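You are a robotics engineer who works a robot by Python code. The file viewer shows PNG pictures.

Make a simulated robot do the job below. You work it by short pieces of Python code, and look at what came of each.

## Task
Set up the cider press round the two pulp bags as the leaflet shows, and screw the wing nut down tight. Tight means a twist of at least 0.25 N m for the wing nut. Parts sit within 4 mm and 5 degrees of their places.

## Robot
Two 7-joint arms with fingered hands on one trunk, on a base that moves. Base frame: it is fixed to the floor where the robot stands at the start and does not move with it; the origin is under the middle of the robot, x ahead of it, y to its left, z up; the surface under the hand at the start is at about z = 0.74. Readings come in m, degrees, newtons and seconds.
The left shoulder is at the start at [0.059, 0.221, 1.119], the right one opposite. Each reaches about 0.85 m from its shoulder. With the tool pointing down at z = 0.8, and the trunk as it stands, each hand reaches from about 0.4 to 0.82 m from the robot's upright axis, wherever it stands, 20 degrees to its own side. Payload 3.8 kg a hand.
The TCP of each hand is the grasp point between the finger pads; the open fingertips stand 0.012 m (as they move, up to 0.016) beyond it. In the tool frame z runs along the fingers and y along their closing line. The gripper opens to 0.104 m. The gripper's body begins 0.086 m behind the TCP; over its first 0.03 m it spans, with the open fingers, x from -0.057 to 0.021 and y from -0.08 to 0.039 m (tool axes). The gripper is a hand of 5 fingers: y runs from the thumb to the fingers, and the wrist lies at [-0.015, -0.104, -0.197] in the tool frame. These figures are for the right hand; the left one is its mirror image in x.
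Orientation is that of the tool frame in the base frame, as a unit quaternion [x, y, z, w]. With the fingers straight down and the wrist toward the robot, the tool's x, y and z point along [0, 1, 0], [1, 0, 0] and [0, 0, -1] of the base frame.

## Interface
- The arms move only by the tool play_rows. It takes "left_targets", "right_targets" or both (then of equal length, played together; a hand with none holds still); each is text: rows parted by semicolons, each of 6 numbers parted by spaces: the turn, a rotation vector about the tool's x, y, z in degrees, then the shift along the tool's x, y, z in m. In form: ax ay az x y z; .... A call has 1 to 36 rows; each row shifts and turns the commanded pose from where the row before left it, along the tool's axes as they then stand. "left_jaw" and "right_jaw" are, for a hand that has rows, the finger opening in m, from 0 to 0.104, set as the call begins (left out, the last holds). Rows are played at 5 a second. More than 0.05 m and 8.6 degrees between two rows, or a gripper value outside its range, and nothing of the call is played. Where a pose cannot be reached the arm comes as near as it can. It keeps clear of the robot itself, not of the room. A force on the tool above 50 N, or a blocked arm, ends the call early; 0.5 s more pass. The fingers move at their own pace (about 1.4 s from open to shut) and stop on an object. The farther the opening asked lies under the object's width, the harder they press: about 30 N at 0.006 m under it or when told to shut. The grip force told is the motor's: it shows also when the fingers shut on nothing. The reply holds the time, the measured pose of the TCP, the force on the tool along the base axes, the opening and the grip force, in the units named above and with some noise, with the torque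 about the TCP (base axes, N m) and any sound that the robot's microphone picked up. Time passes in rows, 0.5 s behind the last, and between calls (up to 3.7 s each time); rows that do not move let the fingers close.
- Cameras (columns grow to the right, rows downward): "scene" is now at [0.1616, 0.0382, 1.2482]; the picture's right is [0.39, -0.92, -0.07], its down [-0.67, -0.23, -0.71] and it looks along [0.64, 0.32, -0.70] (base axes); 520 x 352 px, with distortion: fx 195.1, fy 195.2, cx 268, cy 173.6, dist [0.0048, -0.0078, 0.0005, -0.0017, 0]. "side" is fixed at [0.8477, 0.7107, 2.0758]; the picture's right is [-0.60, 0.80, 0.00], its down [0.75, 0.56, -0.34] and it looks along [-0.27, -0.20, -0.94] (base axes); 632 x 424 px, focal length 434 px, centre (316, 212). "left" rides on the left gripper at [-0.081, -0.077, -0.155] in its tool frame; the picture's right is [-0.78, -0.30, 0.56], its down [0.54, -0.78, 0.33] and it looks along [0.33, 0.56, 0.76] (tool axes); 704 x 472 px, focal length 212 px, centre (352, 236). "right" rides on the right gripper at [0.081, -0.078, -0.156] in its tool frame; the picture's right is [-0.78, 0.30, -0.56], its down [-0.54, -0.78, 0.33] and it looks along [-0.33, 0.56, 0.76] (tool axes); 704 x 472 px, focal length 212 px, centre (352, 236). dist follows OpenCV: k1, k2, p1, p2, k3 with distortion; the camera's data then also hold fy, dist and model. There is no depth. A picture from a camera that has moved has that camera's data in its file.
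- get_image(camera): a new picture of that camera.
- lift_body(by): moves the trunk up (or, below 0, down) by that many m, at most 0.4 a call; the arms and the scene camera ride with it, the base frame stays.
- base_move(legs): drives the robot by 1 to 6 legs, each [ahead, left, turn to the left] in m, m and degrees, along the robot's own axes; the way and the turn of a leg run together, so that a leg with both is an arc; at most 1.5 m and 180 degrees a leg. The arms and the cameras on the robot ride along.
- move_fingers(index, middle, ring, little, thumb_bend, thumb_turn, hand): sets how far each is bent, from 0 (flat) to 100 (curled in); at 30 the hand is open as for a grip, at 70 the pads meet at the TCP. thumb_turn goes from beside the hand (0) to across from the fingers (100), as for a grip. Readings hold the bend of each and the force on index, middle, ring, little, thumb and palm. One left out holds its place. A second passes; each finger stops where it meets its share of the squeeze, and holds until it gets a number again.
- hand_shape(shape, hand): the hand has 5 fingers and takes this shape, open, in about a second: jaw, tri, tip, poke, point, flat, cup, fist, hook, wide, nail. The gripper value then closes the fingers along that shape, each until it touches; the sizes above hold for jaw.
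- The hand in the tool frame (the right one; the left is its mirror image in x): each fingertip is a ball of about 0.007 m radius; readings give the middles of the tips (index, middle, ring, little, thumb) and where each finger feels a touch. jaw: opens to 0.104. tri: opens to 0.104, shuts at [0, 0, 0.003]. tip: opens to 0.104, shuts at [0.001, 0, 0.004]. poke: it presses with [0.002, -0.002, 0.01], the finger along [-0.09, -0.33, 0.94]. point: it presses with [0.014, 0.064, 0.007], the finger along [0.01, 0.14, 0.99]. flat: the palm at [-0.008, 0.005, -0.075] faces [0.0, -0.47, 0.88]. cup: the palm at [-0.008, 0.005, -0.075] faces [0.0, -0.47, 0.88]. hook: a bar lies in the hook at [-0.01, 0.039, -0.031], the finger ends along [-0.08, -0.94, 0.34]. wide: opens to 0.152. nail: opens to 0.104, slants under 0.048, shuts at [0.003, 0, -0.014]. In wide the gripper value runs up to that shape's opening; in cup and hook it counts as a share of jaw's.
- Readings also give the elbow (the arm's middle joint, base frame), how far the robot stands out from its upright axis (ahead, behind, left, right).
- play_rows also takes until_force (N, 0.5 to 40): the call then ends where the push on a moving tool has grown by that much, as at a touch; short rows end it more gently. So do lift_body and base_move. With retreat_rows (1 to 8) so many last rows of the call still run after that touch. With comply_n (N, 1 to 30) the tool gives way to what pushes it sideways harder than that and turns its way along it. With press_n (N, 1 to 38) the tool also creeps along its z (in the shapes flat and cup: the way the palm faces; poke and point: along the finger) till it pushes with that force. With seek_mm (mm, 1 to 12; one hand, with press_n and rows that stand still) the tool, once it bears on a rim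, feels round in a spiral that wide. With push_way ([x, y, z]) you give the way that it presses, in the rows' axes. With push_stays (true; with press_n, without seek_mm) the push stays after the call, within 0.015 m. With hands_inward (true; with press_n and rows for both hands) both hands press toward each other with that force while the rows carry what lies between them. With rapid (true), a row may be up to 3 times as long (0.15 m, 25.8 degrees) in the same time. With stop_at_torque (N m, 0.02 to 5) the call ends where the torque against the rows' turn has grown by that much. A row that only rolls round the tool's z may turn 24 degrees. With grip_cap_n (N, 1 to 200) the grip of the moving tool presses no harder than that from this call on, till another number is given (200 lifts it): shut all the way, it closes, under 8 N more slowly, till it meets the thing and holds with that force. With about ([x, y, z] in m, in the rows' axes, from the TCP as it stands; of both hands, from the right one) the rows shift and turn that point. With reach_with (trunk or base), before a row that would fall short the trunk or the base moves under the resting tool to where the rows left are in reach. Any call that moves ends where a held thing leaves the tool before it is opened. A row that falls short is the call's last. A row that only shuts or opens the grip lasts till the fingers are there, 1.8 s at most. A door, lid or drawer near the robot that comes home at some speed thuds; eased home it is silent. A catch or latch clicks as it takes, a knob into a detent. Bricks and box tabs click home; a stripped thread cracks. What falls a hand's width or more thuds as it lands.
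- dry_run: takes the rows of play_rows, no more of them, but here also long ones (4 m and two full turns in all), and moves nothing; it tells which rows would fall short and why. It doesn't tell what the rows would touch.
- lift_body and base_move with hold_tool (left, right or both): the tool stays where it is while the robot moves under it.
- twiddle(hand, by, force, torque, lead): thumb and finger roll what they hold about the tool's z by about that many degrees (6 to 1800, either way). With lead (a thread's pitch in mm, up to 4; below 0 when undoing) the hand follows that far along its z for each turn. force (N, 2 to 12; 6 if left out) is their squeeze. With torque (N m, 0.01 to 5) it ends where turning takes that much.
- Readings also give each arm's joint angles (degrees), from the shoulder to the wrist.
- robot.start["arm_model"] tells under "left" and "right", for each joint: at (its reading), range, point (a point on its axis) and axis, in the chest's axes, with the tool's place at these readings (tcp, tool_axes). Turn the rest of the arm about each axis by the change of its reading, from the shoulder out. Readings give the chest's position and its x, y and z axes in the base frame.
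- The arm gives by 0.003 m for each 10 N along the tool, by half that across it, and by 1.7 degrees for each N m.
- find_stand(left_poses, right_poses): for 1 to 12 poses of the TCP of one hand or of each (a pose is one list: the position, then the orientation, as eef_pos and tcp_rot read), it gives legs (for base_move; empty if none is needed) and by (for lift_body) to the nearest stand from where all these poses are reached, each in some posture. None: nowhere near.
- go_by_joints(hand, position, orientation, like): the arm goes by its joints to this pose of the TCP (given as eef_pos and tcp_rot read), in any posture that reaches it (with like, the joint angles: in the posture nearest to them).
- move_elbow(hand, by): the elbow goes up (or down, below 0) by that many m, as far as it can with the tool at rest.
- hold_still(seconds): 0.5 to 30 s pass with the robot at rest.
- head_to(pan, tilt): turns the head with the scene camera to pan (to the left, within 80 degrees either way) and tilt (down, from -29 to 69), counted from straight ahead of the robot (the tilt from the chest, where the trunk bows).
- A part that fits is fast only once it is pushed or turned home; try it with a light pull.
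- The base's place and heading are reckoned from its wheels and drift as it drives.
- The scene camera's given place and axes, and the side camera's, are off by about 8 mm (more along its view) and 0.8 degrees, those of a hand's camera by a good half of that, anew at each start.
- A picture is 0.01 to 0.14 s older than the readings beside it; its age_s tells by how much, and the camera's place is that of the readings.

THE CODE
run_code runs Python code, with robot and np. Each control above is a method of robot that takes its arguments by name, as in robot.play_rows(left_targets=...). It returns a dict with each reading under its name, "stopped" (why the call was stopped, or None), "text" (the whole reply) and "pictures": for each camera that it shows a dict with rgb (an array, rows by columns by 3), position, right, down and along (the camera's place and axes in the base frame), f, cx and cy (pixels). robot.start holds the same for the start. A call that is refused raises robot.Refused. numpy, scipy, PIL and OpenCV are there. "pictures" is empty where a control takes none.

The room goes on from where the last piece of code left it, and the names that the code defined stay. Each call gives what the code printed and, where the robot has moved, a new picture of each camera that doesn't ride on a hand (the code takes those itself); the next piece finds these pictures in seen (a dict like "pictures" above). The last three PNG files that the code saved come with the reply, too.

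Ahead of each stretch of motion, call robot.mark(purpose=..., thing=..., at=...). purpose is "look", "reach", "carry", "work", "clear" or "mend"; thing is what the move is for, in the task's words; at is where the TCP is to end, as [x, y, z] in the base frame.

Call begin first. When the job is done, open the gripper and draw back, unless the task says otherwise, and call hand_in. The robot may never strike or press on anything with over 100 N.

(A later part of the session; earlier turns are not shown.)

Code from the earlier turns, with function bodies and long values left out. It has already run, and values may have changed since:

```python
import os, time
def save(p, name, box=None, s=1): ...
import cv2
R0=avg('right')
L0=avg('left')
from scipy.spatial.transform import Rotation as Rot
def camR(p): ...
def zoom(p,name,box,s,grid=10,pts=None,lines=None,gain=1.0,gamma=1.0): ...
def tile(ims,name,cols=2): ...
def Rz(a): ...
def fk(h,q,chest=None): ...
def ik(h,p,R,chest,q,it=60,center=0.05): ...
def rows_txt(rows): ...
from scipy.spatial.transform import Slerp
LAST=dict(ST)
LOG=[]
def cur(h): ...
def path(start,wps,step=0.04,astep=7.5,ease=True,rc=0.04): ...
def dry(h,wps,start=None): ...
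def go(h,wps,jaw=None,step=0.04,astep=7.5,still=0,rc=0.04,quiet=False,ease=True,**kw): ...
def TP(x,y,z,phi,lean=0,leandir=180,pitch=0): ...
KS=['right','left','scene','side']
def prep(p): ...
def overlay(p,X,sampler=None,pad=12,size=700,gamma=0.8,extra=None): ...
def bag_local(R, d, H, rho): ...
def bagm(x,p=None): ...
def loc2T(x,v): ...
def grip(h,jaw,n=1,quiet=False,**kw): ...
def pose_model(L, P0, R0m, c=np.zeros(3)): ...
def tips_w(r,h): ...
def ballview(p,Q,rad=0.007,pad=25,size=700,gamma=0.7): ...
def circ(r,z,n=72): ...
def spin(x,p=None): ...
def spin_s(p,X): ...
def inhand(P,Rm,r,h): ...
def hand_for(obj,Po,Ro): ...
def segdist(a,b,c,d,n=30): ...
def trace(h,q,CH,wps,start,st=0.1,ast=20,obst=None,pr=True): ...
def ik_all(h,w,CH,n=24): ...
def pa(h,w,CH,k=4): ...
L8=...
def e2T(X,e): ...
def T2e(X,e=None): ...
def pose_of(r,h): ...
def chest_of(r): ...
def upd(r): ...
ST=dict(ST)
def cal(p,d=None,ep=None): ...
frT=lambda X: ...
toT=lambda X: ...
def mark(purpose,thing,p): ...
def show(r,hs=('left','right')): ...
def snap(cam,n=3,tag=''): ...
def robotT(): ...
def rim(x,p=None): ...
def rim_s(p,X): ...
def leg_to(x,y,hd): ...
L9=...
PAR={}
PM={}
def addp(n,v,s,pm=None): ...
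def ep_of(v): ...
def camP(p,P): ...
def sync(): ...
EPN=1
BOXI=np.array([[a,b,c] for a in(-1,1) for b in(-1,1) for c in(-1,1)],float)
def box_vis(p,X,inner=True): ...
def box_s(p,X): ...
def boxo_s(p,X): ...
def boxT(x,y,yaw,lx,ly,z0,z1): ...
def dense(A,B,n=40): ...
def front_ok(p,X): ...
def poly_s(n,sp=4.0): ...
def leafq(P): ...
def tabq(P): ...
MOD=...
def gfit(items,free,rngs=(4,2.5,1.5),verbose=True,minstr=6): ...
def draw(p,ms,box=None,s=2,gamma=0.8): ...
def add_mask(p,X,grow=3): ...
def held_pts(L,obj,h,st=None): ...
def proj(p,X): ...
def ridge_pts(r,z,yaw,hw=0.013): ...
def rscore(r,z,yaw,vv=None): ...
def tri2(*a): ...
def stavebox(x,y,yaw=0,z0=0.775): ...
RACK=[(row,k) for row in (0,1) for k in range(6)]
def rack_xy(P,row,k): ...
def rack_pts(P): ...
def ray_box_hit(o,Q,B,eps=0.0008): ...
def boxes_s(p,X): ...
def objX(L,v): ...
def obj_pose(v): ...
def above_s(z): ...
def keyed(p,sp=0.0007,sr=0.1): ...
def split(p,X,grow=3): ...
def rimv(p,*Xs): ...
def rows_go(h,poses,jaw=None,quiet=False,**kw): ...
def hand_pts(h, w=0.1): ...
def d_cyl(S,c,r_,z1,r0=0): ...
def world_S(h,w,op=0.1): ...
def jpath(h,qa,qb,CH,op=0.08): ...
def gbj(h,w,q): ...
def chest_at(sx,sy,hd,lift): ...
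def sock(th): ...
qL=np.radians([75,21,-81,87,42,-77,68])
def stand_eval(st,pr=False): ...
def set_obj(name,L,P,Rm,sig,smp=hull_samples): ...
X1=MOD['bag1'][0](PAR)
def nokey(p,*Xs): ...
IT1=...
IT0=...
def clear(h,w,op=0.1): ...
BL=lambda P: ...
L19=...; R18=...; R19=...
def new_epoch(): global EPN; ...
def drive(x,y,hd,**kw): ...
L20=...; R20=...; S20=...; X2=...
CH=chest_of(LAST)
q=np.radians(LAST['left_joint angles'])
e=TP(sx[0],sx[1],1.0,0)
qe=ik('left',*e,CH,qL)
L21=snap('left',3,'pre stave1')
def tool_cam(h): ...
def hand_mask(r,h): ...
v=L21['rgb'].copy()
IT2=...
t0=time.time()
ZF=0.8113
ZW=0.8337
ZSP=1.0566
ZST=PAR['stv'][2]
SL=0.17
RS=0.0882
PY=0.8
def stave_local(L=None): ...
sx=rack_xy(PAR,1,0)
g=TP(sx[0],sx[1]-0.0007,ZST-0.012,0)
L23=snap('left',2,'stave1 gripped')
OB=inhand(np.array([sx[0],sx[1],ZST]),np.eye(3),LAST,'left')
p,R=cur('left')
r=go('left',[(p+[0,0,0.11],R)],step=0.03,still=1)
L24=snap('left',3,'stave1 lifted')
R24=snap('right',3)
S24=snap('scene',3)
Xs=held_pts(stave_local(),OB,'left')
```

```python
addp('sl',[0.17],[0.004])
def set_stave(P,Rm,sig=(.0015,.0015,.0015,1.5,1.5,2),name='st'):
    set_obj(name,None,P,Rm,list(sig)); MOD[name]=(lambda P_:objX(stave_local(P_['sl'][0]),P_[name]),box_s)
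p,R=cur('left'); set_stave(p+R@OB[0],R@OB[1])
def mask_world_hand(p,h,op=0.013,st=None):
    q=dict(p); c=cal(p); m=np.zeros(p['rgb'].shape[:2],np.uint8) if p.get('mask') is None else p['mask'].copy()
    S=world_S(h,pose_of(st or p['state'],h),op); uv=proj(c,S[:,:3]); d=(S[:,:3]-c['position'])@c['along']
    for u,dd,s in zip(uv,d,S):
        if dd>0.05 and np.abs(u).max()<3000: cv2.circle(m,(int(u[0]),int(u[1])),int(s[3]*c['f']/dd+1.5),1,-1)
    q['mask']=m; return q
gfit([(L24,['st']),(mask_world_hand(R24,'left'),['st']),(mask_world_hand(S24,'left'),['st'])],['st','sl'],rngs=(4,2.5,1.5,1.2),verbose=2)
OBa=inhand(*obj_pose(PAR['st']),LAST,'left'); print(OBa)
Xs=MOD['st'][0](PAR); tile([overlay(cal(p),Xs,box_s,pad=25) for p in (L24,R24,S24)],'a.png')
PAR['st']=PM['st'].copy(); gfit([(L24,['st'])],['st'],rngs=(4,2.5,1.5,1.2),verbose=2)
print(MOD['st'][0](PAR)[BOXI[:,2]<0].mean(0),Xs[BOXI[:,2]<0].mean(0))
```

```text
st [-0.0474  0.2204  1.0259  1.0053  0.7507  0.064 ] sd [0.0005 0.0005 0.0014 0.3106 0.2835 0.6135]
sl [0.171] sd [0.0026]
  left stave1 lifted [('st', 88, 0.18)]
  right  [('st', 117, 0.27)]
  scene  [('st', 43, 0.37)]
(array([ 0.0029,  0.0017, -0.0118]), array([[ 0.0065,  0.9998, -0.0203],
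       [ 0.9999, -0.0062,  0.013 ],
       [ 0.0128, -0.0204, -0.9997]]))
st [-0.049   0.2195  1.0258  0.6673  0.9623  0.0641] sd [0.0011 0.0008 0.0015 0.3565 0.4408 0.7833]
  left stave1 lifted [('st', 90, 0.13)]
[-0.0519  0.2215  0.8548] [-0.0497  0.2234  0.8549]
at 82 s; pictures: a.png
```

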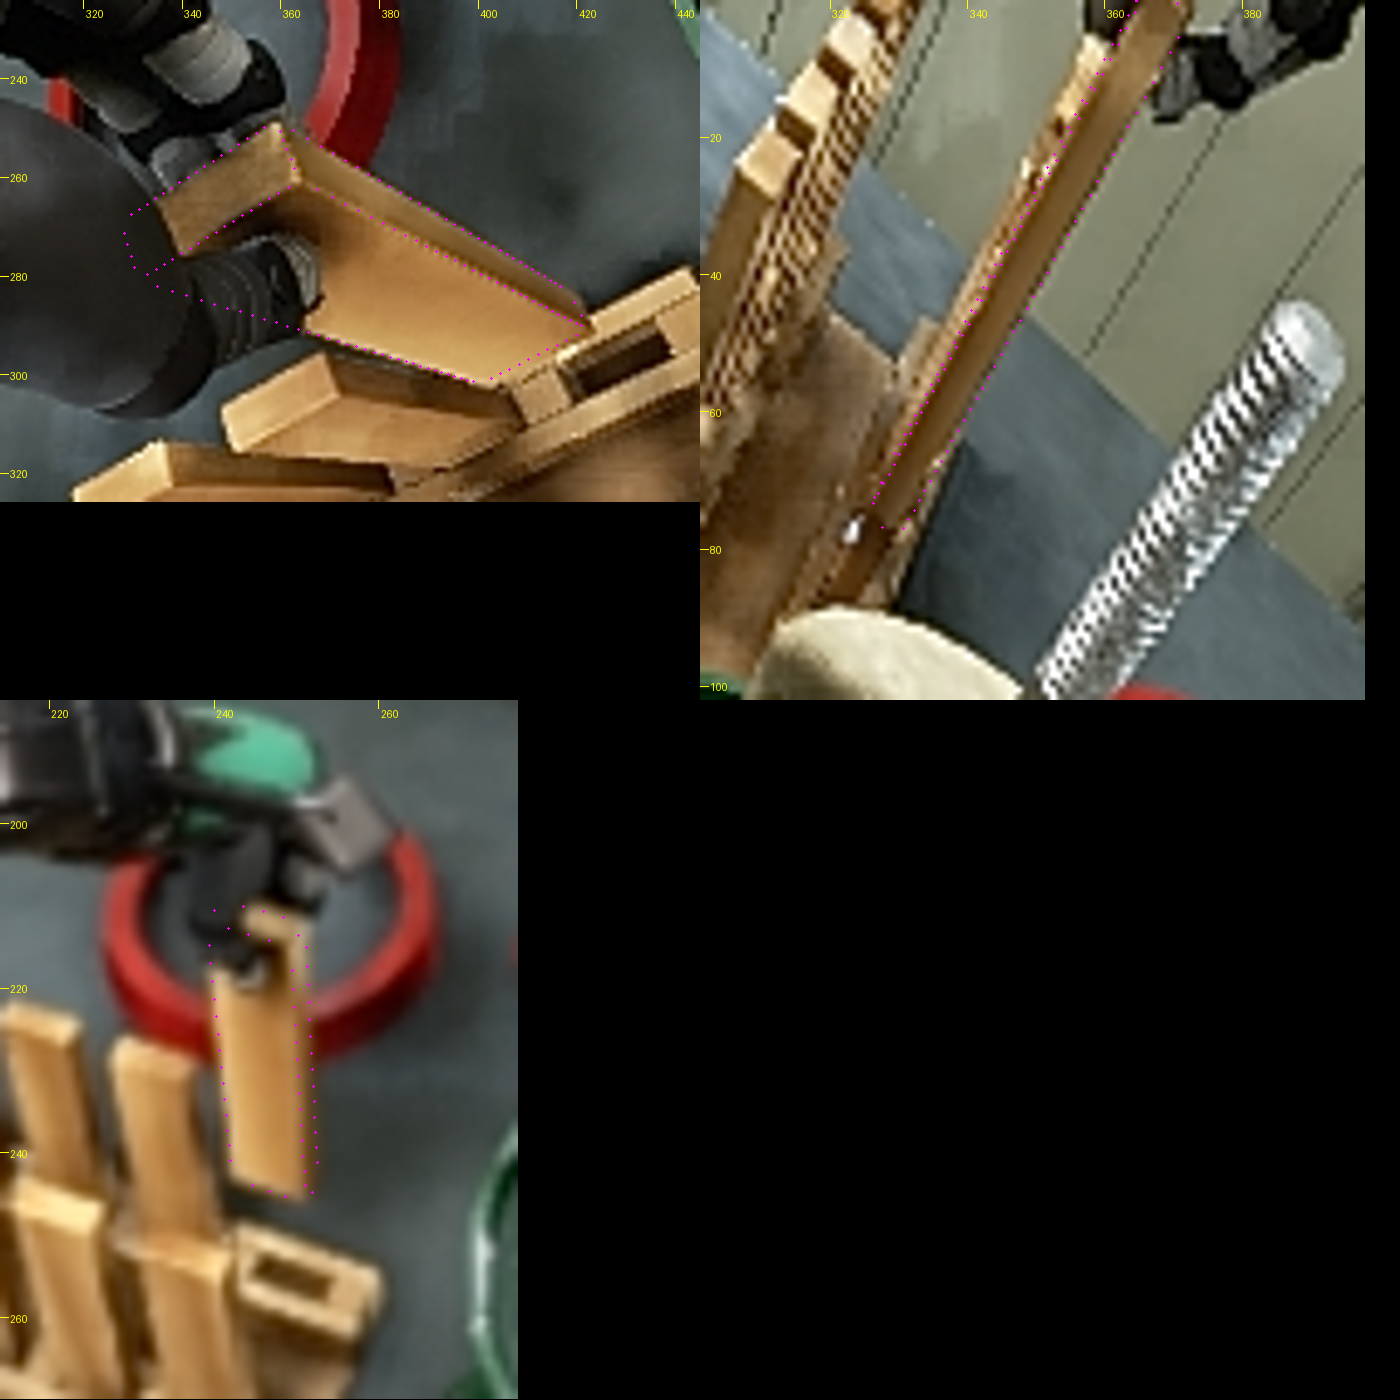

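```python
PAR['sl'][:]=0.17; PM['sl'][:]=0.17
OB=inhand(*obj_pose(PAR['st']),LAST,'left')
PLACED=[]; RACK.remove((1,0))
def placed_box(th): s=sock(th); return boxT(s[0],s[1],th+PY,0.013,0.0376,ZF,ZF+0.17)
def d_box(S,B):
    c=B.mean(0); A=np.array([B[4]-B[0],B[2]-B[0],B[1]-B[0]]); h=np.linalg.norm(A,axis=1)/2; A=A/(2*h[:,None])
    d=np.abs((S[:,:3]-c)@A.T)-h; return np.linalg.norm(np.maximum(d,0),axis=1)+np.minimum(d.max(1),0)-S[:,3]
def tri_pts(op):
    S=hand_pts('left',op); k=np.r_[0:20,40:len(S)]
    cur_=np.array([np.r_[q,0.009] for x in(0.026,0.039) for a,b in(((x,0.028,-0.075),(x,0.018,-0.033)),((x,0.018,-0.033),(x,-0.008,-0.055))) for q in dense(a,b,4)])
    return np.vstack([S[k],cur_])
STP=np.array([[a*0.0065,b*0.0188,-z,0] for a in(-1,1) for b in(-1,0,1) for z in np.linspace(0,0.17,10)])
def chk(poses,op,obj=None,skip=None):
    H=tri_pts(op); out=[]; RH=world_S('right',cur('right'),0.07)
    for w in poses:
        S=np.c_[H[:,:3]@w[1].T+w[0],H[:,3]]
        if obj is not None: S=np.vstack([S,np.c_[(STP[:,:3]@obj[1].T+obj[0])@w[1].T+w[0],STP[:,3]]])
        d=[d_cyl(S,(0,0),0.0105,ZSP).min(),d_cyl(S,(0,0),0.072,0.916).min(),d_cyl(S,(0,0),0.137,ZW).min()]
        d+=[min([d_box(S,placed_box(t)).min() for t in PLACED if t!=skip]+[1])]
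        d+=[min([d_box(S,boxT(*rack_xy(PAR,*s),0,0.013,0.0376,0.74,ZST)).min() for s in RACK if s!=skip]+[1])]
        d+=[(np.linalg.norm(S[:,None,:3]-RH[None,:,:3],axis=-1)-S[:,None,3]-RH[None,:,3]).min()]
        out.append(d)
    return np.min(out,0).round(3)
def stave_target(th,phi,dr=0,dt=0,dz=0):
    s=Rz(th+PY)@np.array([RS+dr,dt,ZF+0.17+dz]); return s,Rz(phi+PY)
def route(th,phi,p0,R0_,obj,dt=0):
    a0=np.degrees(np.arctan2(p0[1],p0[0])); a1=th+PY
    if th<-75: a1+=360
    pre=hand_for(obj,*stave_target(th,phi,0.003,dt,0.036))
    # enter the circle r=0.135 on a tangent
    d=np.hypot(*p0[:2]); ta=np.degrees(np.arccos(min(1,0.135/d))); sg=np.sign(a1-a0)
    angs=[]
    if abs(a1-a0)>ta+5:
        b=a0+sg*ta; n=max(1,int(np.ceil(abs(a1-b)/25))); angs=list(np.linspace(b,a1,n+1))
    else: angs=[a1]
    P=[Rz(a)@np.array([0.135,0,1.025]) for a in angs]; P[-1]=Rz(a1)@np.array([0.122,dt,1.018])
    L=np.cumsum([np.linalg.norm(b-a) for a,b in zip([p0]+P[:-1],P)]); sl=Slerp([0,1],Rot.from_matrix([R0_,pre[1]]))
    return [(q,sl(l/L[-1]).as_matrix()) for q,l in zip(P,L)]+[pre]
th,phi=-60,-60
p,R=cur('left'); wps=route(th,phi,p,R,OB); poses=path((p,R),wps,0.04,7.5,rc=0.025)
print(len(poses),chk(poses,0.013,OB),chk([hand_for(OB,*stave_target(th,phi))],0.03)); print(trace('left',np.radians(LAST['left_joint angles']),chest_of(LAST),wps,(p,R),pr=False))
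t=dry('left',wps+[hand_for(OB,*stave_target(th,phi))]); print(t)
if t.startswith('every') and chk(poses,0.013,OB).min()>0.006:
    r=go('left',wps,rc=0.025,still=1)
    L25=snap('left',3,'stave1 pre'); R25=snap('right',3)
    p,R=cur('left'); set_stave(p+R@OB[0],R@OB[1]); 
    draw(L25,['rim','st','bag1','bag2']).save('a.png'); draw(R25,['rim','st'],(230,0,420,220),6).save('b.png')
```

```text
13 [0.038 0.013 0.014 1.    0.036 0.165] [0.025 0.041 0.123 1.    0.28  0.176]
(array([ 1.0323,  0.3014, -1.1363,  1.0913,  1.2493, -0.9191, -0.386 ]), np.float64(0.0), 31, np.float64(0.145))
every row is in reach
left T [ 0.0442 -0.0797  1.009 ] phi -59.3 z [-0.002 -0.023 -1.   ] F [ 0.8 -0.4 -0.7] M [-0.03  0.01 -0.03] w 0.0099 g 15.5
   q [62.5, 19.1, -70.8, 63.8, 75.6, -50.3, -20.0] ff [7.3, 6.1, 0.0, 0.0, 13.3, 0.0] bend [66.0, 67.0, 100.0, 100.0, 67.0, 100.0] elbow [-0.247  0.23   1.239]
t 84.9 | left joints allow a turn about the tool's z of: [30.0, -120.0]
at 85 s; pictures: scene, side, a.png, b.png
```

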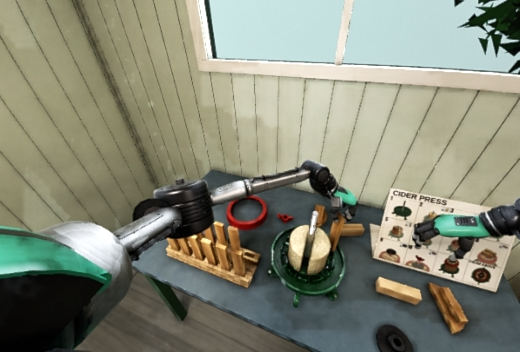

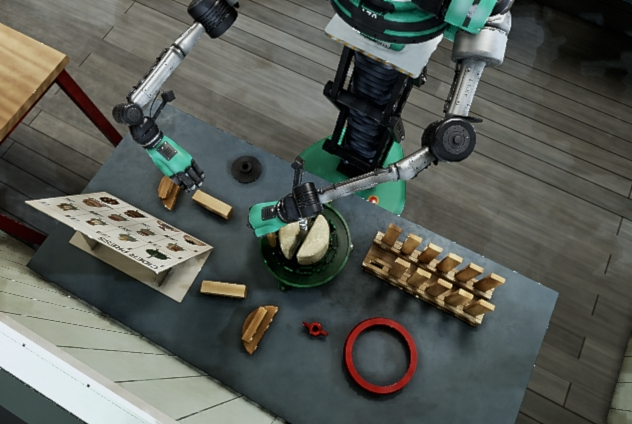

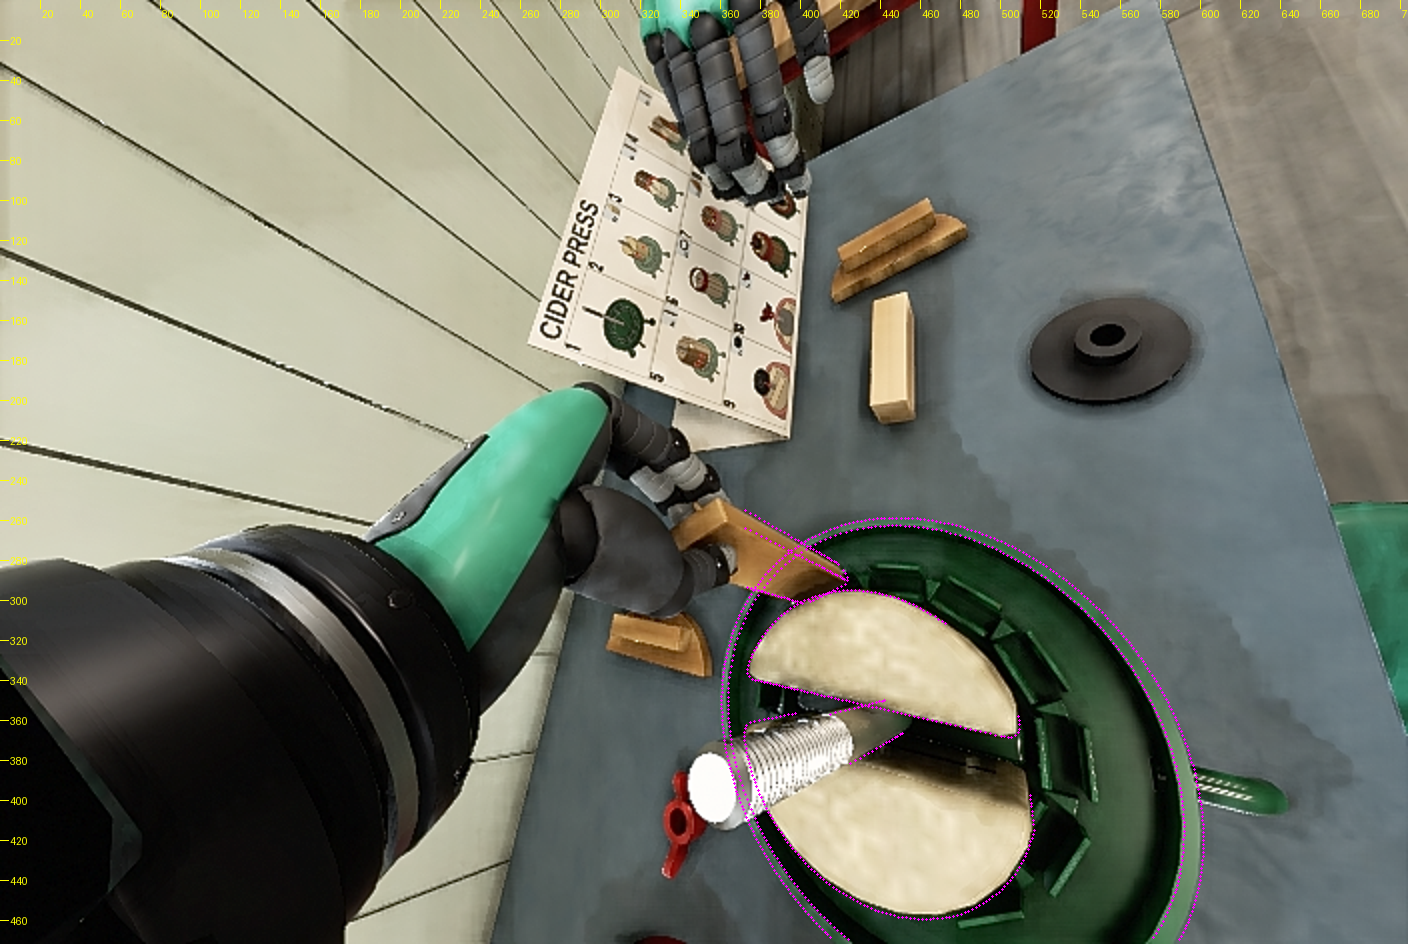

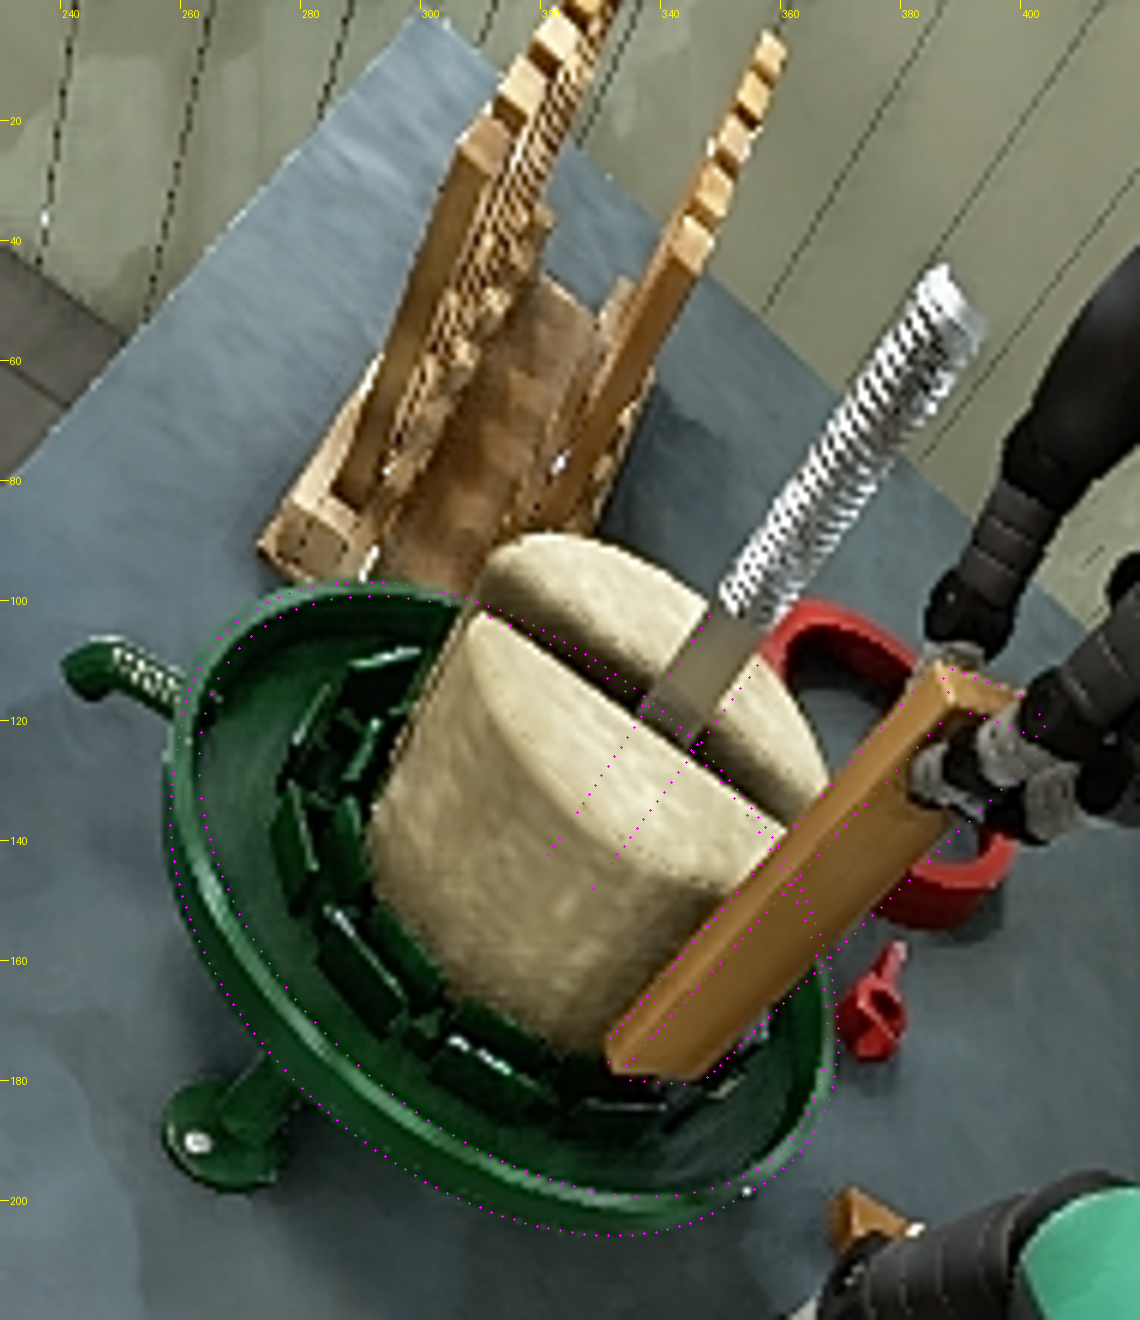

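```python
for n in('bag1','bag2'): PAR[n][2]=0.8133
X1=MOD['bag1'][0](PAR); X2=MOD['bag2'][0](PAR)
def occl(c,Q,skip=None):
    """True where point is hidden by bags, spindle or placed staves"""
    o=c['position']; hid=np.zeros(len(Q),bool); ts=np.linspace(0.02,0.6,60)
    S=Q[:,None,:]+ts[None,:,None]*(o-Q)[:,None,:]; rr=np.hypot(S[...,0],S[...,1])
    hid|=((rr<0.073)&(S[...,2]<0.918)&(np.abs(S[...,1])>0.009)).any(1)|((rr<0.012)&(S[...,2]<ZSP+0.002)&(np.hypot(Q[:,0],Q[:,1])>0.013)[:,None]).any(1)
    for t in PLACED:
        if t!=skip: hid|=ray_box_hit(o,Q,placed_box(t),0.002)
    return hid
def vis_s(base,zmin=None,skip=None):
    def smp(p,X):
        i,j,t=base(p,X); Q=X[i]*(1-t[:,None])+X[j]*t[:,None]
        if len(i)==0: return i,j,t
        k=~occl(p,Q,skip)
        if zmin: k&=Q[:,2]>zmin
        return i[k],j[k],t[k]
    smp.__name__=base.__name__; return smp
MOD['rimv']=(MOD['rim'][0],vis_s(rim_s))
def in_sock(th,v):
    P,Rm=obj_pose(v); b=Rz(th+PY).T@(P+Rm@[0,0,-0.17]); up=Rz(th+PY).T@Rm[:,2]
    yaw=(v[5]-th-PY+90)%180-90
    return np.array([(b[0]-RS)*1e3,b[1]*1e3,(b[2]-ZF)*1e3,np.degrees(up[0]),np.degrees(up[1]),yaw]).round(1)
def measure(th,Lp,Rp,obj,sig=(.001,.001,.0012,1.0,1.0,1.5),zmin=None,verbose=0,pic='a.png'):
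    p,R=pose_of(Lp['state'],'left'); set_stave(p+R@obj[0],R@obj[1],sig); MOD['st']=(MOD['st'][0],vis_s(box_s,zmin,th))
    Xs=MOD['st'][0](PAR); keyed(Lp); keyed(Rp)
    Lr=mask_world_hand(rimv(Lp,Xs),'right',0.07); Rs=mask_world_hand(Rp,'left'); Rr=mask_world_hand(rimv(Rp,Xs),'left')
    gfit([(Lr,['rimv','tab','leaf','A']),(Rr,['rimv','tab','A'])],[Lp['key'],Rp['key']],rngs=(2.5,1.5),verbose=verbose)
    # carry the stave along with the left picture's correction before fitting it
    c0=cal(Lp); c1=camP(Lp,PAR); M=camR(c1).T@camR(c0); P,Rm=obj_pose(PAR['st'])
    set_stave(c1['position']+M@(P-c0['position']),M@Rm,sig); MOD['st']=(MOD['st'][0],vis_s(box_s,zmin,th))
    print('prior ',in_sock(th,PAR['st']),'L corr mm',((c1['position']-c0['position'])*1e3).round(1))
    gfit([(Lp,['st']),(Rs,['st'])],['st'],rngs=(3,2,1.3),verbose=verbose)
    e=in_sock(th,PAR['st']); print('fitted',e,'(dr,dt,dz mm; tilt r,t; yaw)')
    if pic:
        Xs=MOD['st'][0](PAR); tile([overlay(camP(q,PAR),Xs,MOD['st'][1],pad=25,size=600,gamma=0.7) for q in(Lp,Rp)],pic)
    return inhand(*obj_pose(PAR['st']),Lp['state'],'left'),e
OB2,e=measure(th,L25,R25,OB,verbose=2)
```

```text
pic140612119743360 [-0.0003  0.0009 -0.0003  0.0818  0.1865 -0.0867] sd [0.0002 0.0002 0.0001 0.0244 0.0314 0.0285]
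pic140612111997184 [0.0011 0.0003 0.0009 0.0002 0.1289 0.0568] sd [0.0004 0.0003 0.0004 0.0317 0.0512 0.037 ]
  left stave1 pre [('rimv', 472, 0.09), ('tab', 121, 0.18), ('leaf', 130, 0.1), ('A', 105, 0.17)]
  right  [('rimv', 215, 0.12), ('tab', 137, 0.19), ('A', 138, 0.11)]
prior  [ 2.3 -1.1 39.2 -0.1  0.1  0.2] L corr mm [0.2 1.  0.1]
st [  0.0466  -0.077    1.0213  -0.0423  -0.2133 -58.8441] sd [0.0004 0.0004 0.0007 0.2076 0.2236 0.6102]
  left stave1 pre [('st', 74, 0.22)]
  right  [('st', 117, 0.24)]
fitted [ 2.3  1.  40.  -0.1 -0.2  0.4] (dr,dt,dz mm; tilt r,t; yaw)
at 85 s; pictures: a.png
```

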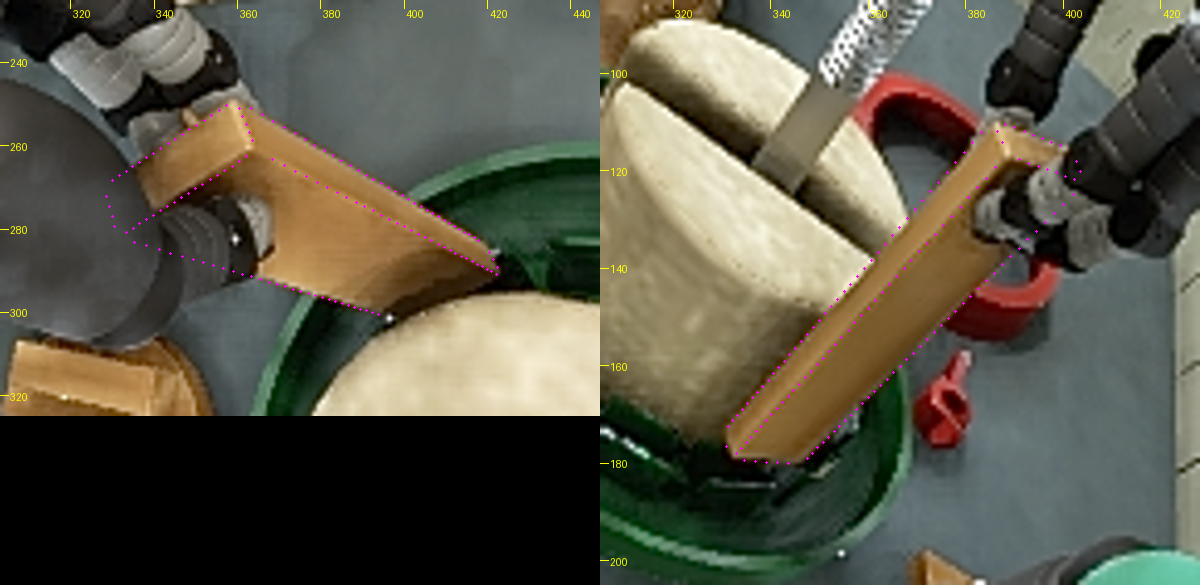

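```python
import inspect, time
print(cur('left')); print(OB2); print(OB)
for dz in (0.04,0.026,0.0,-0.004):
    w=hand_for(OB2,*stave_target(-60,-60,dz=dz)); print(dz,w[0].round(4), np.degrees(Rot.from_matrix(cur('left')[1].T@w[1]).as_rotvec()).round(2))
```

```text
(array([ 0.0442, -0.0797,  1.009 ]), array([[ 0.8597,  0.5108, -0.0018],
       [ 0.5106, -0.8595, -0.0227],
       [-0.0131,  0.0187, -0.9997]]))
(array([ 0.0032, -0.0008, -0.0123]), array([[ 0.0078,  0.9998, -0.016 ],
       [ 0.9998, -0.0076,  0.0161],
       [ 0.016 , -0.0161, -0.9997]]))
(array([ 0.002 ,  0.    , -0.0117]), array([[ 0.0065,  0.9999, -0.0144],
       [ 0.9998, -0.0062,  0.0166],
       [ 0.0165, -0.0145, -0.9998]]))
0.04 [ 0.0427 -0.0783  1.009 ] [ 0.15 -0.17  0.35]
0.026 [ 0.0427 -0.0783  0.995 ] [ 0.15 -0.17  0.35]
0.0 [ 0.0427 -0.0783  0.969 ] [ 0.15 -0.17  0.35]
-0.004 [ 0.0427 -0.0783  0.965 ] [ 0.15 -0.17  0.35]
at 85 s; pictures: none, as the robot has not moved
```

```python
th,phi=-60,-60
OBJ=OB2
w1=hand_for(OBJ,*stave_target(th,phi,0,0.0003,0.028)); w2=hand_for(OBJ,*stave_target(th,phi,0,0.0003,-0.004))
mark('carry','stave',hand_for(OBJ,*stave_target(th,phi))[0])
r=go('left',[w1,w2],step=0.005,ease=False,rc=0.004,until_force=5)
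Lp=snap('left',3,'st1in'); Rp=snap('right',3,'st1in')
P=held_pts(np.array([[0,0,0],[0,0,-0.17]]),OBJ,'left'); print(P)
```

```text
STOPPED: stopped in row 8 (left hand): the force on the tool changed by as much as was asked; the commanded pose now lies on the row's line, as far along as the tool got
left T [ 0.0447 -0.0785  0.9773] phi -59.8 z [-0.004 -0.023 -1.   ] F [ 0.  -0.5  0.9] M [0.01 0.01 0.  ] w 0.01 g 15.3
   q [60.0, 17.4, -70.3, 59.7, 76.0, -48.1, -24.2] ff [7.4, 6.7, 0.0, 0.0, 14.1, 0.0] bend [67.0, 67.0, 100.0, 100.0, 67.0, 100.0] elbow [-0.252  0.22   1.224]
t 87.1 | left joints allow a turn about the tool's z of: [30.0, -120.0] / stopped in row 8 (left hand): the force on the tool changed by as much as was asked; the commanded pose now lies on the row's line, as far along as the tool got
[[ 0.0471 -0.0759  0.9896]
 [ 0.0474 -0.0761  0.8196]]
at 87 s; pictures: scene, side
```

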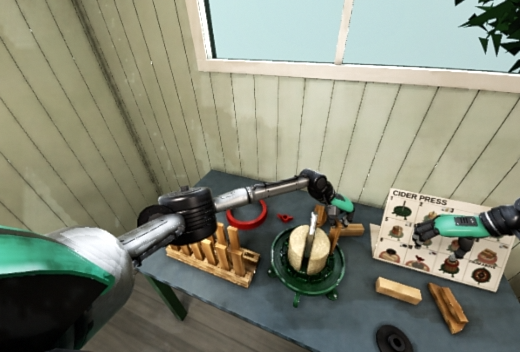

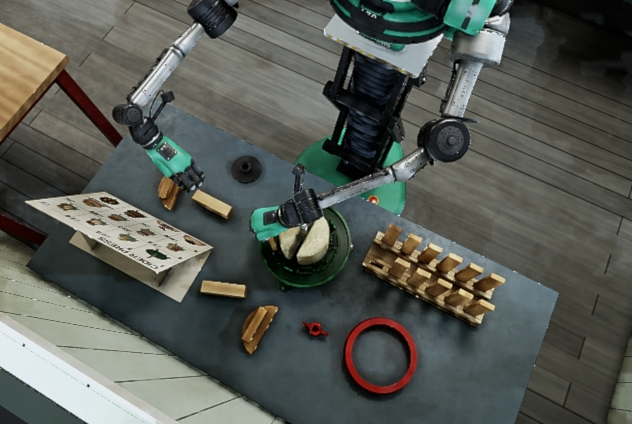

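```python
OB3,e=measure(-60,Lp,Rp,OBJ,verbose=1)
print(OB3)
print(LOG[-1]['text'])
```

```text
pic140612103213696 [-0.0009  0.0005  0.0009  0.0199  0.1296 -0.0224] sd [0.0002 0.0002 0.0001 0.0229 0.0313 0.0287]
pic140612103671168 [ 0.0006  0.0007 -0.0003  0.103   0.0238  0.066 ] sd [0.0004 0.0004 0.0004 0.0339 0.0523 0.0377]
prior  [ 1.7  2.3  7.7 -0.1  0.1 -0.2] L corr mm [ 1.3  0.3 -0.3]
st [  0.0473  -0.076    0.9895   0.5689  -0.2814 -58.7416] sd [0.0005 0.0004 0.001  0.2556 0.2742 0.7615]
fitted [ 0.3  3.3  8.2  0.3 -0.5  0.5] (dr,dt,dz mm; tilt r,t; yaw)
(array([ 0.0034, -0.0006, -0.0122]), array([[ 0.0186,  0.9995, -0.0242],
       [ 0.9995, -0.0181,  0.0241],
       [ 0.0237, -0.0246, -0.9994]]))
time_s: 87.1
left_eef_pos: [0.6464, 0.3931, 0.9773]
left_tcp_rot: [0.942, 0.336, -0.004, 0.011]
left_contact_force: [0.1, -0.5, 0.9]
left_moment: [0.01, 0.01, 0.0]
left_gripper_width: 0.01
left_grip_force: 15.3
left_shape: tri
left_bend: [67.0, 67.0, 100.0, 100.0, 67.0, 100.0]
left_finger forces: [7.4, 6.7, 0.0, 0.0, 14.1, 0.0]
left_fingertips: [[-0.0077, 0.0112, 0.0039], [0.0105, 0.0122, 0.0027], [0.0248, -0.0039, -0.0651], [0.0371, -0.0039, -0.0707], [-0.0001, -0.0121, 0.0027]]
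left_touch: [[-0.0076, 0.0075, 0.0037], [0.0104, 0.0076, 0.0033], -, -, [0.0002, -0.0069, 0.0035]]
left_joint angles: [60.0, 17.4, -70.3, 59.7, 76.0, -48.1, -24.2]
left_elbow: [0.3064, 0.6415, 1.2243]
right_eef_pos: [0.6614, 0.1308, 1.0087]
right_tcp_rot: [0.01, 1.0, 0.0, 0.001]
right_contact_force: [0.3, 0.6, 0.0]
right_moment: [-0.03, 0.03, -0.03]
right_gripper_width: 0.0665
right_grip_force: 0.0
right_shape: jaw
right_bend: [45.0, 45.0, 45.0, 45.0, 45.0, 99.0]
right_finger forces: [0.1, 0.0, 0.1, 0.1, 0.0, 0.0]
right_fingertips: [[0.0063, 0.0408, 0.0046], [-0.0117, 0.0402, 0.0042], [-0.0284, 0.04, -0.0002], [-0.0418, 0.0416, -0.0123], [-0.0003, -0.0411, 0.0034]]
right_joint angles: [55.3, 31.6, -39.6, 46.3, 85.6, -83.7, -83.4]
right_elbow: [0.3446, 0.0065, 1.2299]
left joints allow a turn about the tool's z of: [30.0, -120.0]
trunk travel left (down, up): [-0.43, 0.026]
robot x, y, heading: [0.0727, 0.3363, 6.1]
stands out: [0.642, 0.343, 0.359, 0.425]
chest position: [0.0446, 0.333, 1.36]
chest axes: [[0.9944, 0.1061, -0.0033], [-0.1061, 0.9944, 0.0001], [0.0033, 0.0003, 1.0]]
head pan, tilt: [23.2, 35.6]
stopped in row 8 (left hand): the force on the tool changed by as much as was asked; the commanded pose now lies on the row's line, as far along as the tool got
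at 87 s; pictures: a.png
```

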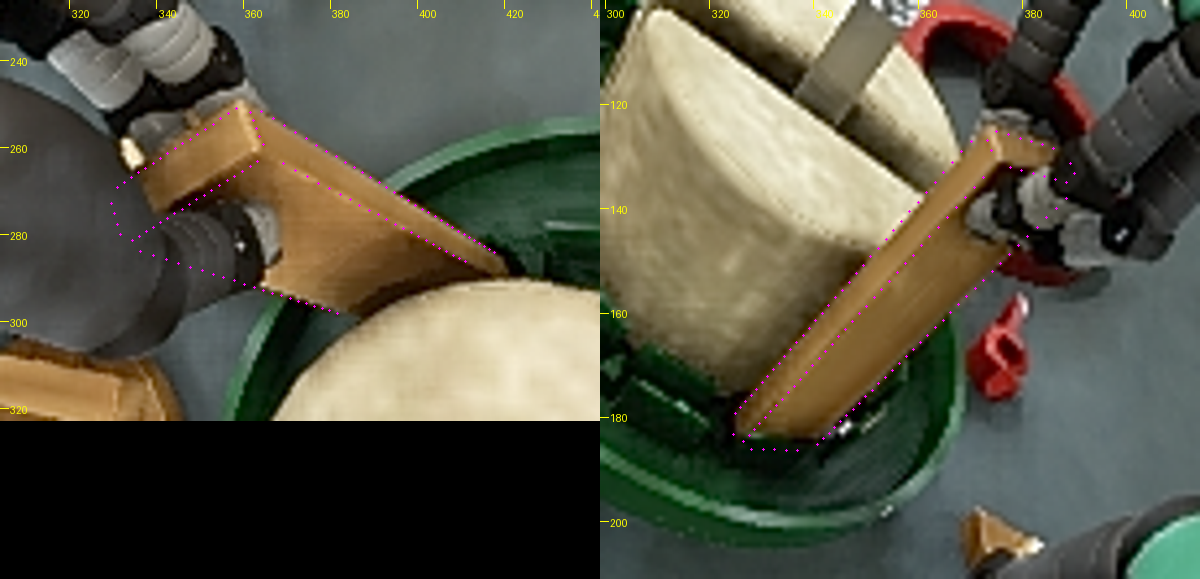

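```python
p,R=cur('left'); tv=Rz(th+PY)@np.array([0,1,0]); rv=Rz(th+PY)@np.array([1,0,0])
p1=p-0.0028*tv-0.0008*rv+[0,0,0.0003]
r=rows_go('left',[(p1,R),(p1-[0,0,0.004],R),(p1-[0,0,0.008],R),(p1-[0,0,0.012],R)],until_force=5)
P=held_pts(np.array([[0,0,0],[0,0,-0.17]]),OB3,'left'); print(P, p1)
```

```text
left T [ 0.0409 -0.0777  0.967 ] phi -59.7 z [-0.004 -0.021 -1.   ] F [0.1 0.8 1.9] M [ 0.    0.02 -0.01] w 0.0099 g 14.7
   q [58.7, 17.4, -70.5, 59.7, 75.5, -47.0, -24.4] ff [7.4, 6.6, 0.1, 0.0, 13.6, 0.0] bend [67.0, 67.0, 100.0, 100.0, 67.0, 100.0] elbow [-0.255  0.222  1.219]
t 88.2 | left joints allow a turn about the tool's z of: [30.0, -120.0]
[[ 0.0435 -0.0752  0.9792]
 [ 0.0443 -0.0732  0.8092]] [ 0.0419 -0.0793  0.9776]
at 88 s; pictures: scene, side
```

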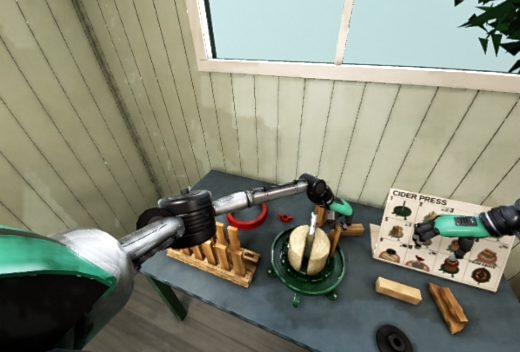

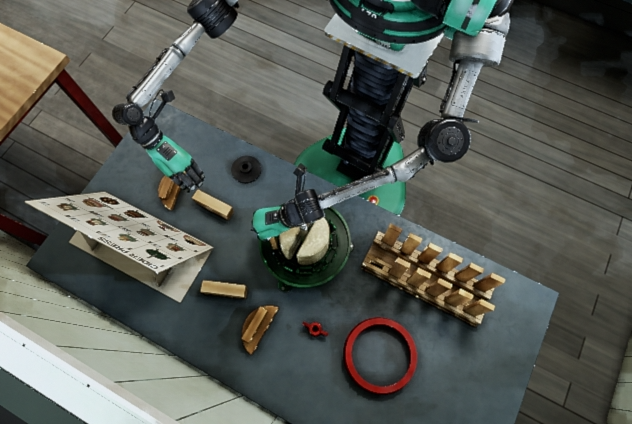

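```python
Lp=snap('left',3,'st1in2'); Rp=snap('right',3,'st1in2')
OB4,e=measure(-60,Lp,Rp,OB3,verbose=1)
print(OB4)
rr=[robot.get_image(camera='left') for _ in range(4)]
for r in rr: print(r.get('left_eef_pos'), r['pictures']['left']['position'])
```

```text
pic140612103294656 [-0.0005  0.0018  0.0006  0.101   0.253  -0.091 ] sd [0.0002 0.0002 0.0001 0.0229 0.0309 0.029 ]
pic140612119652224 [ 0.001  -0.0003  0.      0.1058  0.0354  0.0917] sd [0.0004 0.0003 0.0004 0.0328 0.0513 0.037 ]
prior  [-3.5  0.5 -3.3  0.5 -0.3  0.5] L corr mm [ 0.9  1.5 -0.8]
st [  0.0429  -0.0749   0.9781  -0.6682  -0.456  -58.5241] sd [0.0005 0.0004 0.0009 0.2744 0.2969 0.8046]
fitted [ 0.5 -1.4 -3.2 -0.8 -0.   0.7] (dr,dt,dz mm; tilt r,t; yaw)
(array([ 0.003 , -0.0012, -0.0112]), array([[ 0.0202,  0.9997, -0.0152],
       [ 0.9998, -0.0202,  0.002 ],
       [ 0.0017, -0.0153, -0.9999]]))
None [0.5315 0.405  1.1212]
None [0.5315 0.405  1.1212]
None [0.5315 0.405  1.1212]
None [0.5315 0.405  1.1212]
at 88 s; pictures: a.png
```

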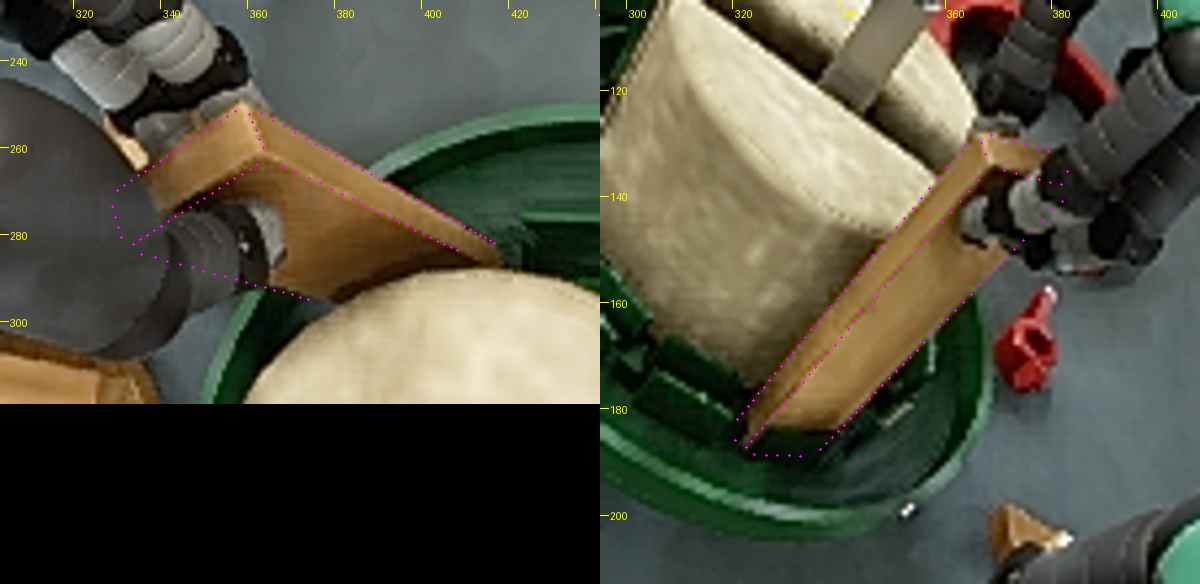

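```python
for r in LOG[-14:]:
    print(r['time_s'], r['right_eef_pos'], r['right_tcp_rot'], r['right_joint angles'], r['chest position'], r['chest axes'][0], r['robot x, y, heading'], r['left_eef_pos'])
d=robot.dry_run(left_targets='0 0 0 0 0 -0.01'); print(d['text'])
```

```text
61.4 [0.5577, 0.5022, 0.8834] [-0.101, 0.946, 0.02, 0.307] [50.4, 31.7, -54.4, 125.5, 28.4, -74.9, -16.1] [0.1484, 0.2883, 1.1255] [0.8702, 0.4615, -0.1722] [0.1312, 0.2835, 27.9] [0.2773, 0.811, 1.1113]
62.7 [0.5579, 0.5031, 0.8817] [-0.102, 0.945, 0.017, 0.309] [50.4, 31.7, -54.6, 125.4, 28.2, -74.8, -16.3] [0.1481, 0.2883, 1.1254] [0.8703, 0.4616, -0.172] [0.1312, 0.2835, 27.9] [0.277, 0.811, 1.1112]
64.8 [0.5222, 0.4929, 0.9368] [-0.1, 0.947, 0.021, 0.306] [54.5, 28.6, -52.5, 132.8, 31.2, -86.3, -12.1] [0.1481, 0.2883, 1.1254] [0.8702, 0.4616, -0.1721] [0.1312, 0.2835, 27.9] [0.277, 0.811, 1.1113]
68.2 [0.5219, 0.4935, 1.1653] [-0.1, 0.947, 0.021, 0.306] [47.3, 28.8, -53.4, 123.4, 33.4, -78.8, -15.7] [0.1051, 0.2656, 1.3616] [0.8834, 0.4686, -0.0026] [0.1312, 0.2835, 27.9] [0.2772, 0.8112, 1.3415]
69.9 [0.5157, 0.3867, 1.1666] [0.081, 0.948, -0.036, 0.304] [47.4, 28.8, -53.4, 123.4, 33.5, -78.9, -15.7] [0.0458, 0.3308, 1.3622] [0.9945, 0.1049, -0.003] [0.0726, 0.3364, 6.0] [0.4074, 0.7733, 1.3413]
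72.4 [0.6603, 0.1301, 1.0094] [0.01, 1.0, 0.001, 0.001] [55.4, 31.5, -39.6, 45.7, 85.7, -83.7, -83.8] [0.0439, 0.3317, 1.362] [0.9944, 0.106, -0.002] [0.0726, 0.3363, 6.1] [0.4058, 0.7748, 1.3426]
73.3 [0.6607, 0.1302, 1.0092] [0.01, 1.0, 0.0, 0.002] [55.3, 31.5, -39.6, 45.9, 85.6, -83.6, -83.7] [0.0441, 0.3317, 1.3617] [0.9944, 0.106, -0.0025] [0.0726, 0.3363, 6.1] [0.4077, 0.7754, 1.3423]
76.9 [0.6607, 0.1301, 1.0092] [0.01, 1.0, 0.0, 0.002] [55.3, 31.5, -39.6, 45.8, 85.6, -83.6, -83.8] [0.0437, 0.333, 1.3634] [0.9944, 0.106, -0.0024] [0.0726, 0.3363, 6.1] [0.5059, 0.6735, 1.0003]
78.6 [0.6607, 0.13, 1.0093] [0.011, 1.0, 0.0, 0.002] [55.3, 31.5, -39.6, 45.8, 85.6, -83.6, -83.8] [0.0437, 0.3331, 1.3632] [0.9944, 0.106, -0.0024] [0.0726, 0.3363, 6.1] [0.5061, 0.6703, 0.904]
80.5 [0.6607, 0.1301, 1.0092] [0.01, 1.0, 0.0, 0.002] [55.3, 31.5, -39.6, 45.8, 85.6, -83.6, -83.8] [0.0437, 0.333, 1.3632] [0.9944, 0.106, -0.0024] [0.0726, 0.3363, 6.1] [0.5067, 0.6707, 0.9053]
81.9 [0.6607, 0.1302, 1.0092] [0.01, 1.0, 0.0, 0.002] [55.3, 31.5, -39.6, 45.8, 85.6, -83.6, -83.8] [0.0437, 0.3331, 1.3632] [0.9944, 0.106, -0.0024] [0.0726, 0.3363, 6.1] [0.5072, 0.6706, 1.0141]
84.9 [0.6612, 0.1314, 1.0088] [0.011, 1.0, 0.0, 0.002] [55.3, 31.6, -39.6, 46.3, 85.6, -83.7, -83.5] [0.0442, 0.3319, 1.3598] [0.9944, 0.1059, -0.0027] [0.0726, 0.3363, 6.1] [0.6461, 0.3919, 1.009]
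87.1 [0.6614, 0.1308, 1.0087] [0.01, 1.0, 0.0, 0.001] [55.3, 31.6, -39.6, 46.3, 85.6, -83.7, -83.4] [0.0446, 0.333, 1.36] [0.9944, 0.1061, -0.0033] [0.0727, 0.3363, 6.1] [0.6464, 0.3931, 0.9773]
88.2 [0.6612, 0.1309, 1.0093] [0.01, 1.0, 0.0, 0.002] [55.3, 31.6, -39.6, 46.3, 85.6, -83.7, -83.4] [0.0444, 0.3317, 1.3604] [0.9944, 0.106, -0.0028] [0.0726, 0.3363, 6.1] [0.6425, 0.3933, 0.967]
every row is in reach
left fingertips at the last pose, as now bent (base frame): [[0.643, 0.379, 0.971], [0.657, 0.39, 0.972], [0.659, 0.414, 1.039], [0.668, 0.422, 1.045], [0.634, 0.402, 0.972]]
at 88 s; pictures: scene, side
```

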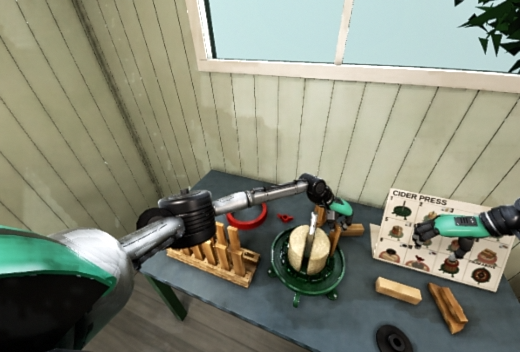

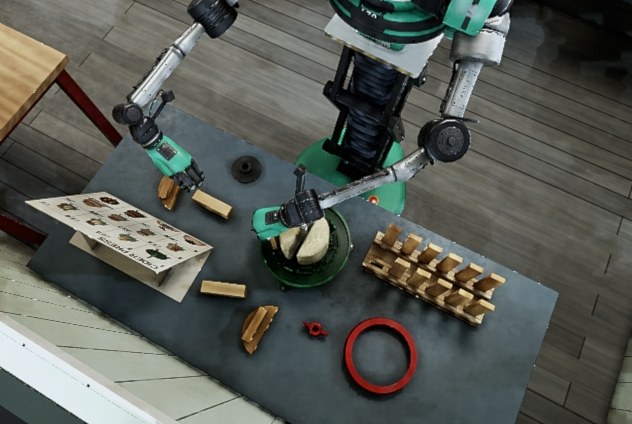

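```python
import re, json
print([k for k in d.keys()])
def cmd_pose(h,n=6):
    tips=np.array(LAST[h+'_fingertips']); p0,R0=cur(h); A=[];B=[]
    rs=np.random.RandomState(1)
    for k in range(n):
        row=np.r_[0,0,0,rs.uniform(-0.002,0.002,3)]
        t=robot.dry_run(**{h+'_targets':rows_txt([row])})['text']
        m=re.search(r'base frame\): (\[\[.*\]\])',t); W=np.array([e2T(q,EPN) for q in json.loads(m.group(1))])
        A.append(tips+row[3:]); B.append(W)
    A=np.vstack(A);B=np.vstack(B)
    ca,cb=A.mean(0),B.mean(0); Rr=Rot.align_vectors(B-cb,A-ca)[0].as_matrix()
    return cb-Rr@ca,Rr
t0=time.time()
for h in('left','right'):
    pc,Rc=cmd_pose(h,12); p,R=cur(h)
    print(h,pc,p,((p-pc)*1e3).round(1),np.degrees(Rot.from_matrix(R@Rc.T).as_rotvec()).round(2))
print(time.time()-t0)
```

```text
['stopped', 'text', 'every row is in reach', 'left fingertips at the last pose, as now bent (base frame)', 'pictures']
left [ 0.0399 -0.0781  0.9647] [ 0.0409 -0.0777  0.967 ] [0.9 0.4 2.3] [ 0.53 -0.23 -0.38]
right [ 0.0179 -0.3402  1.0095] [ 0.018  -0.3398  1.0093] [ 0.1  0.5 -0.2] [-0.17 -1.2  -0.2 ]
4.427489280700684
at 88 s; pictures: scene, side
```

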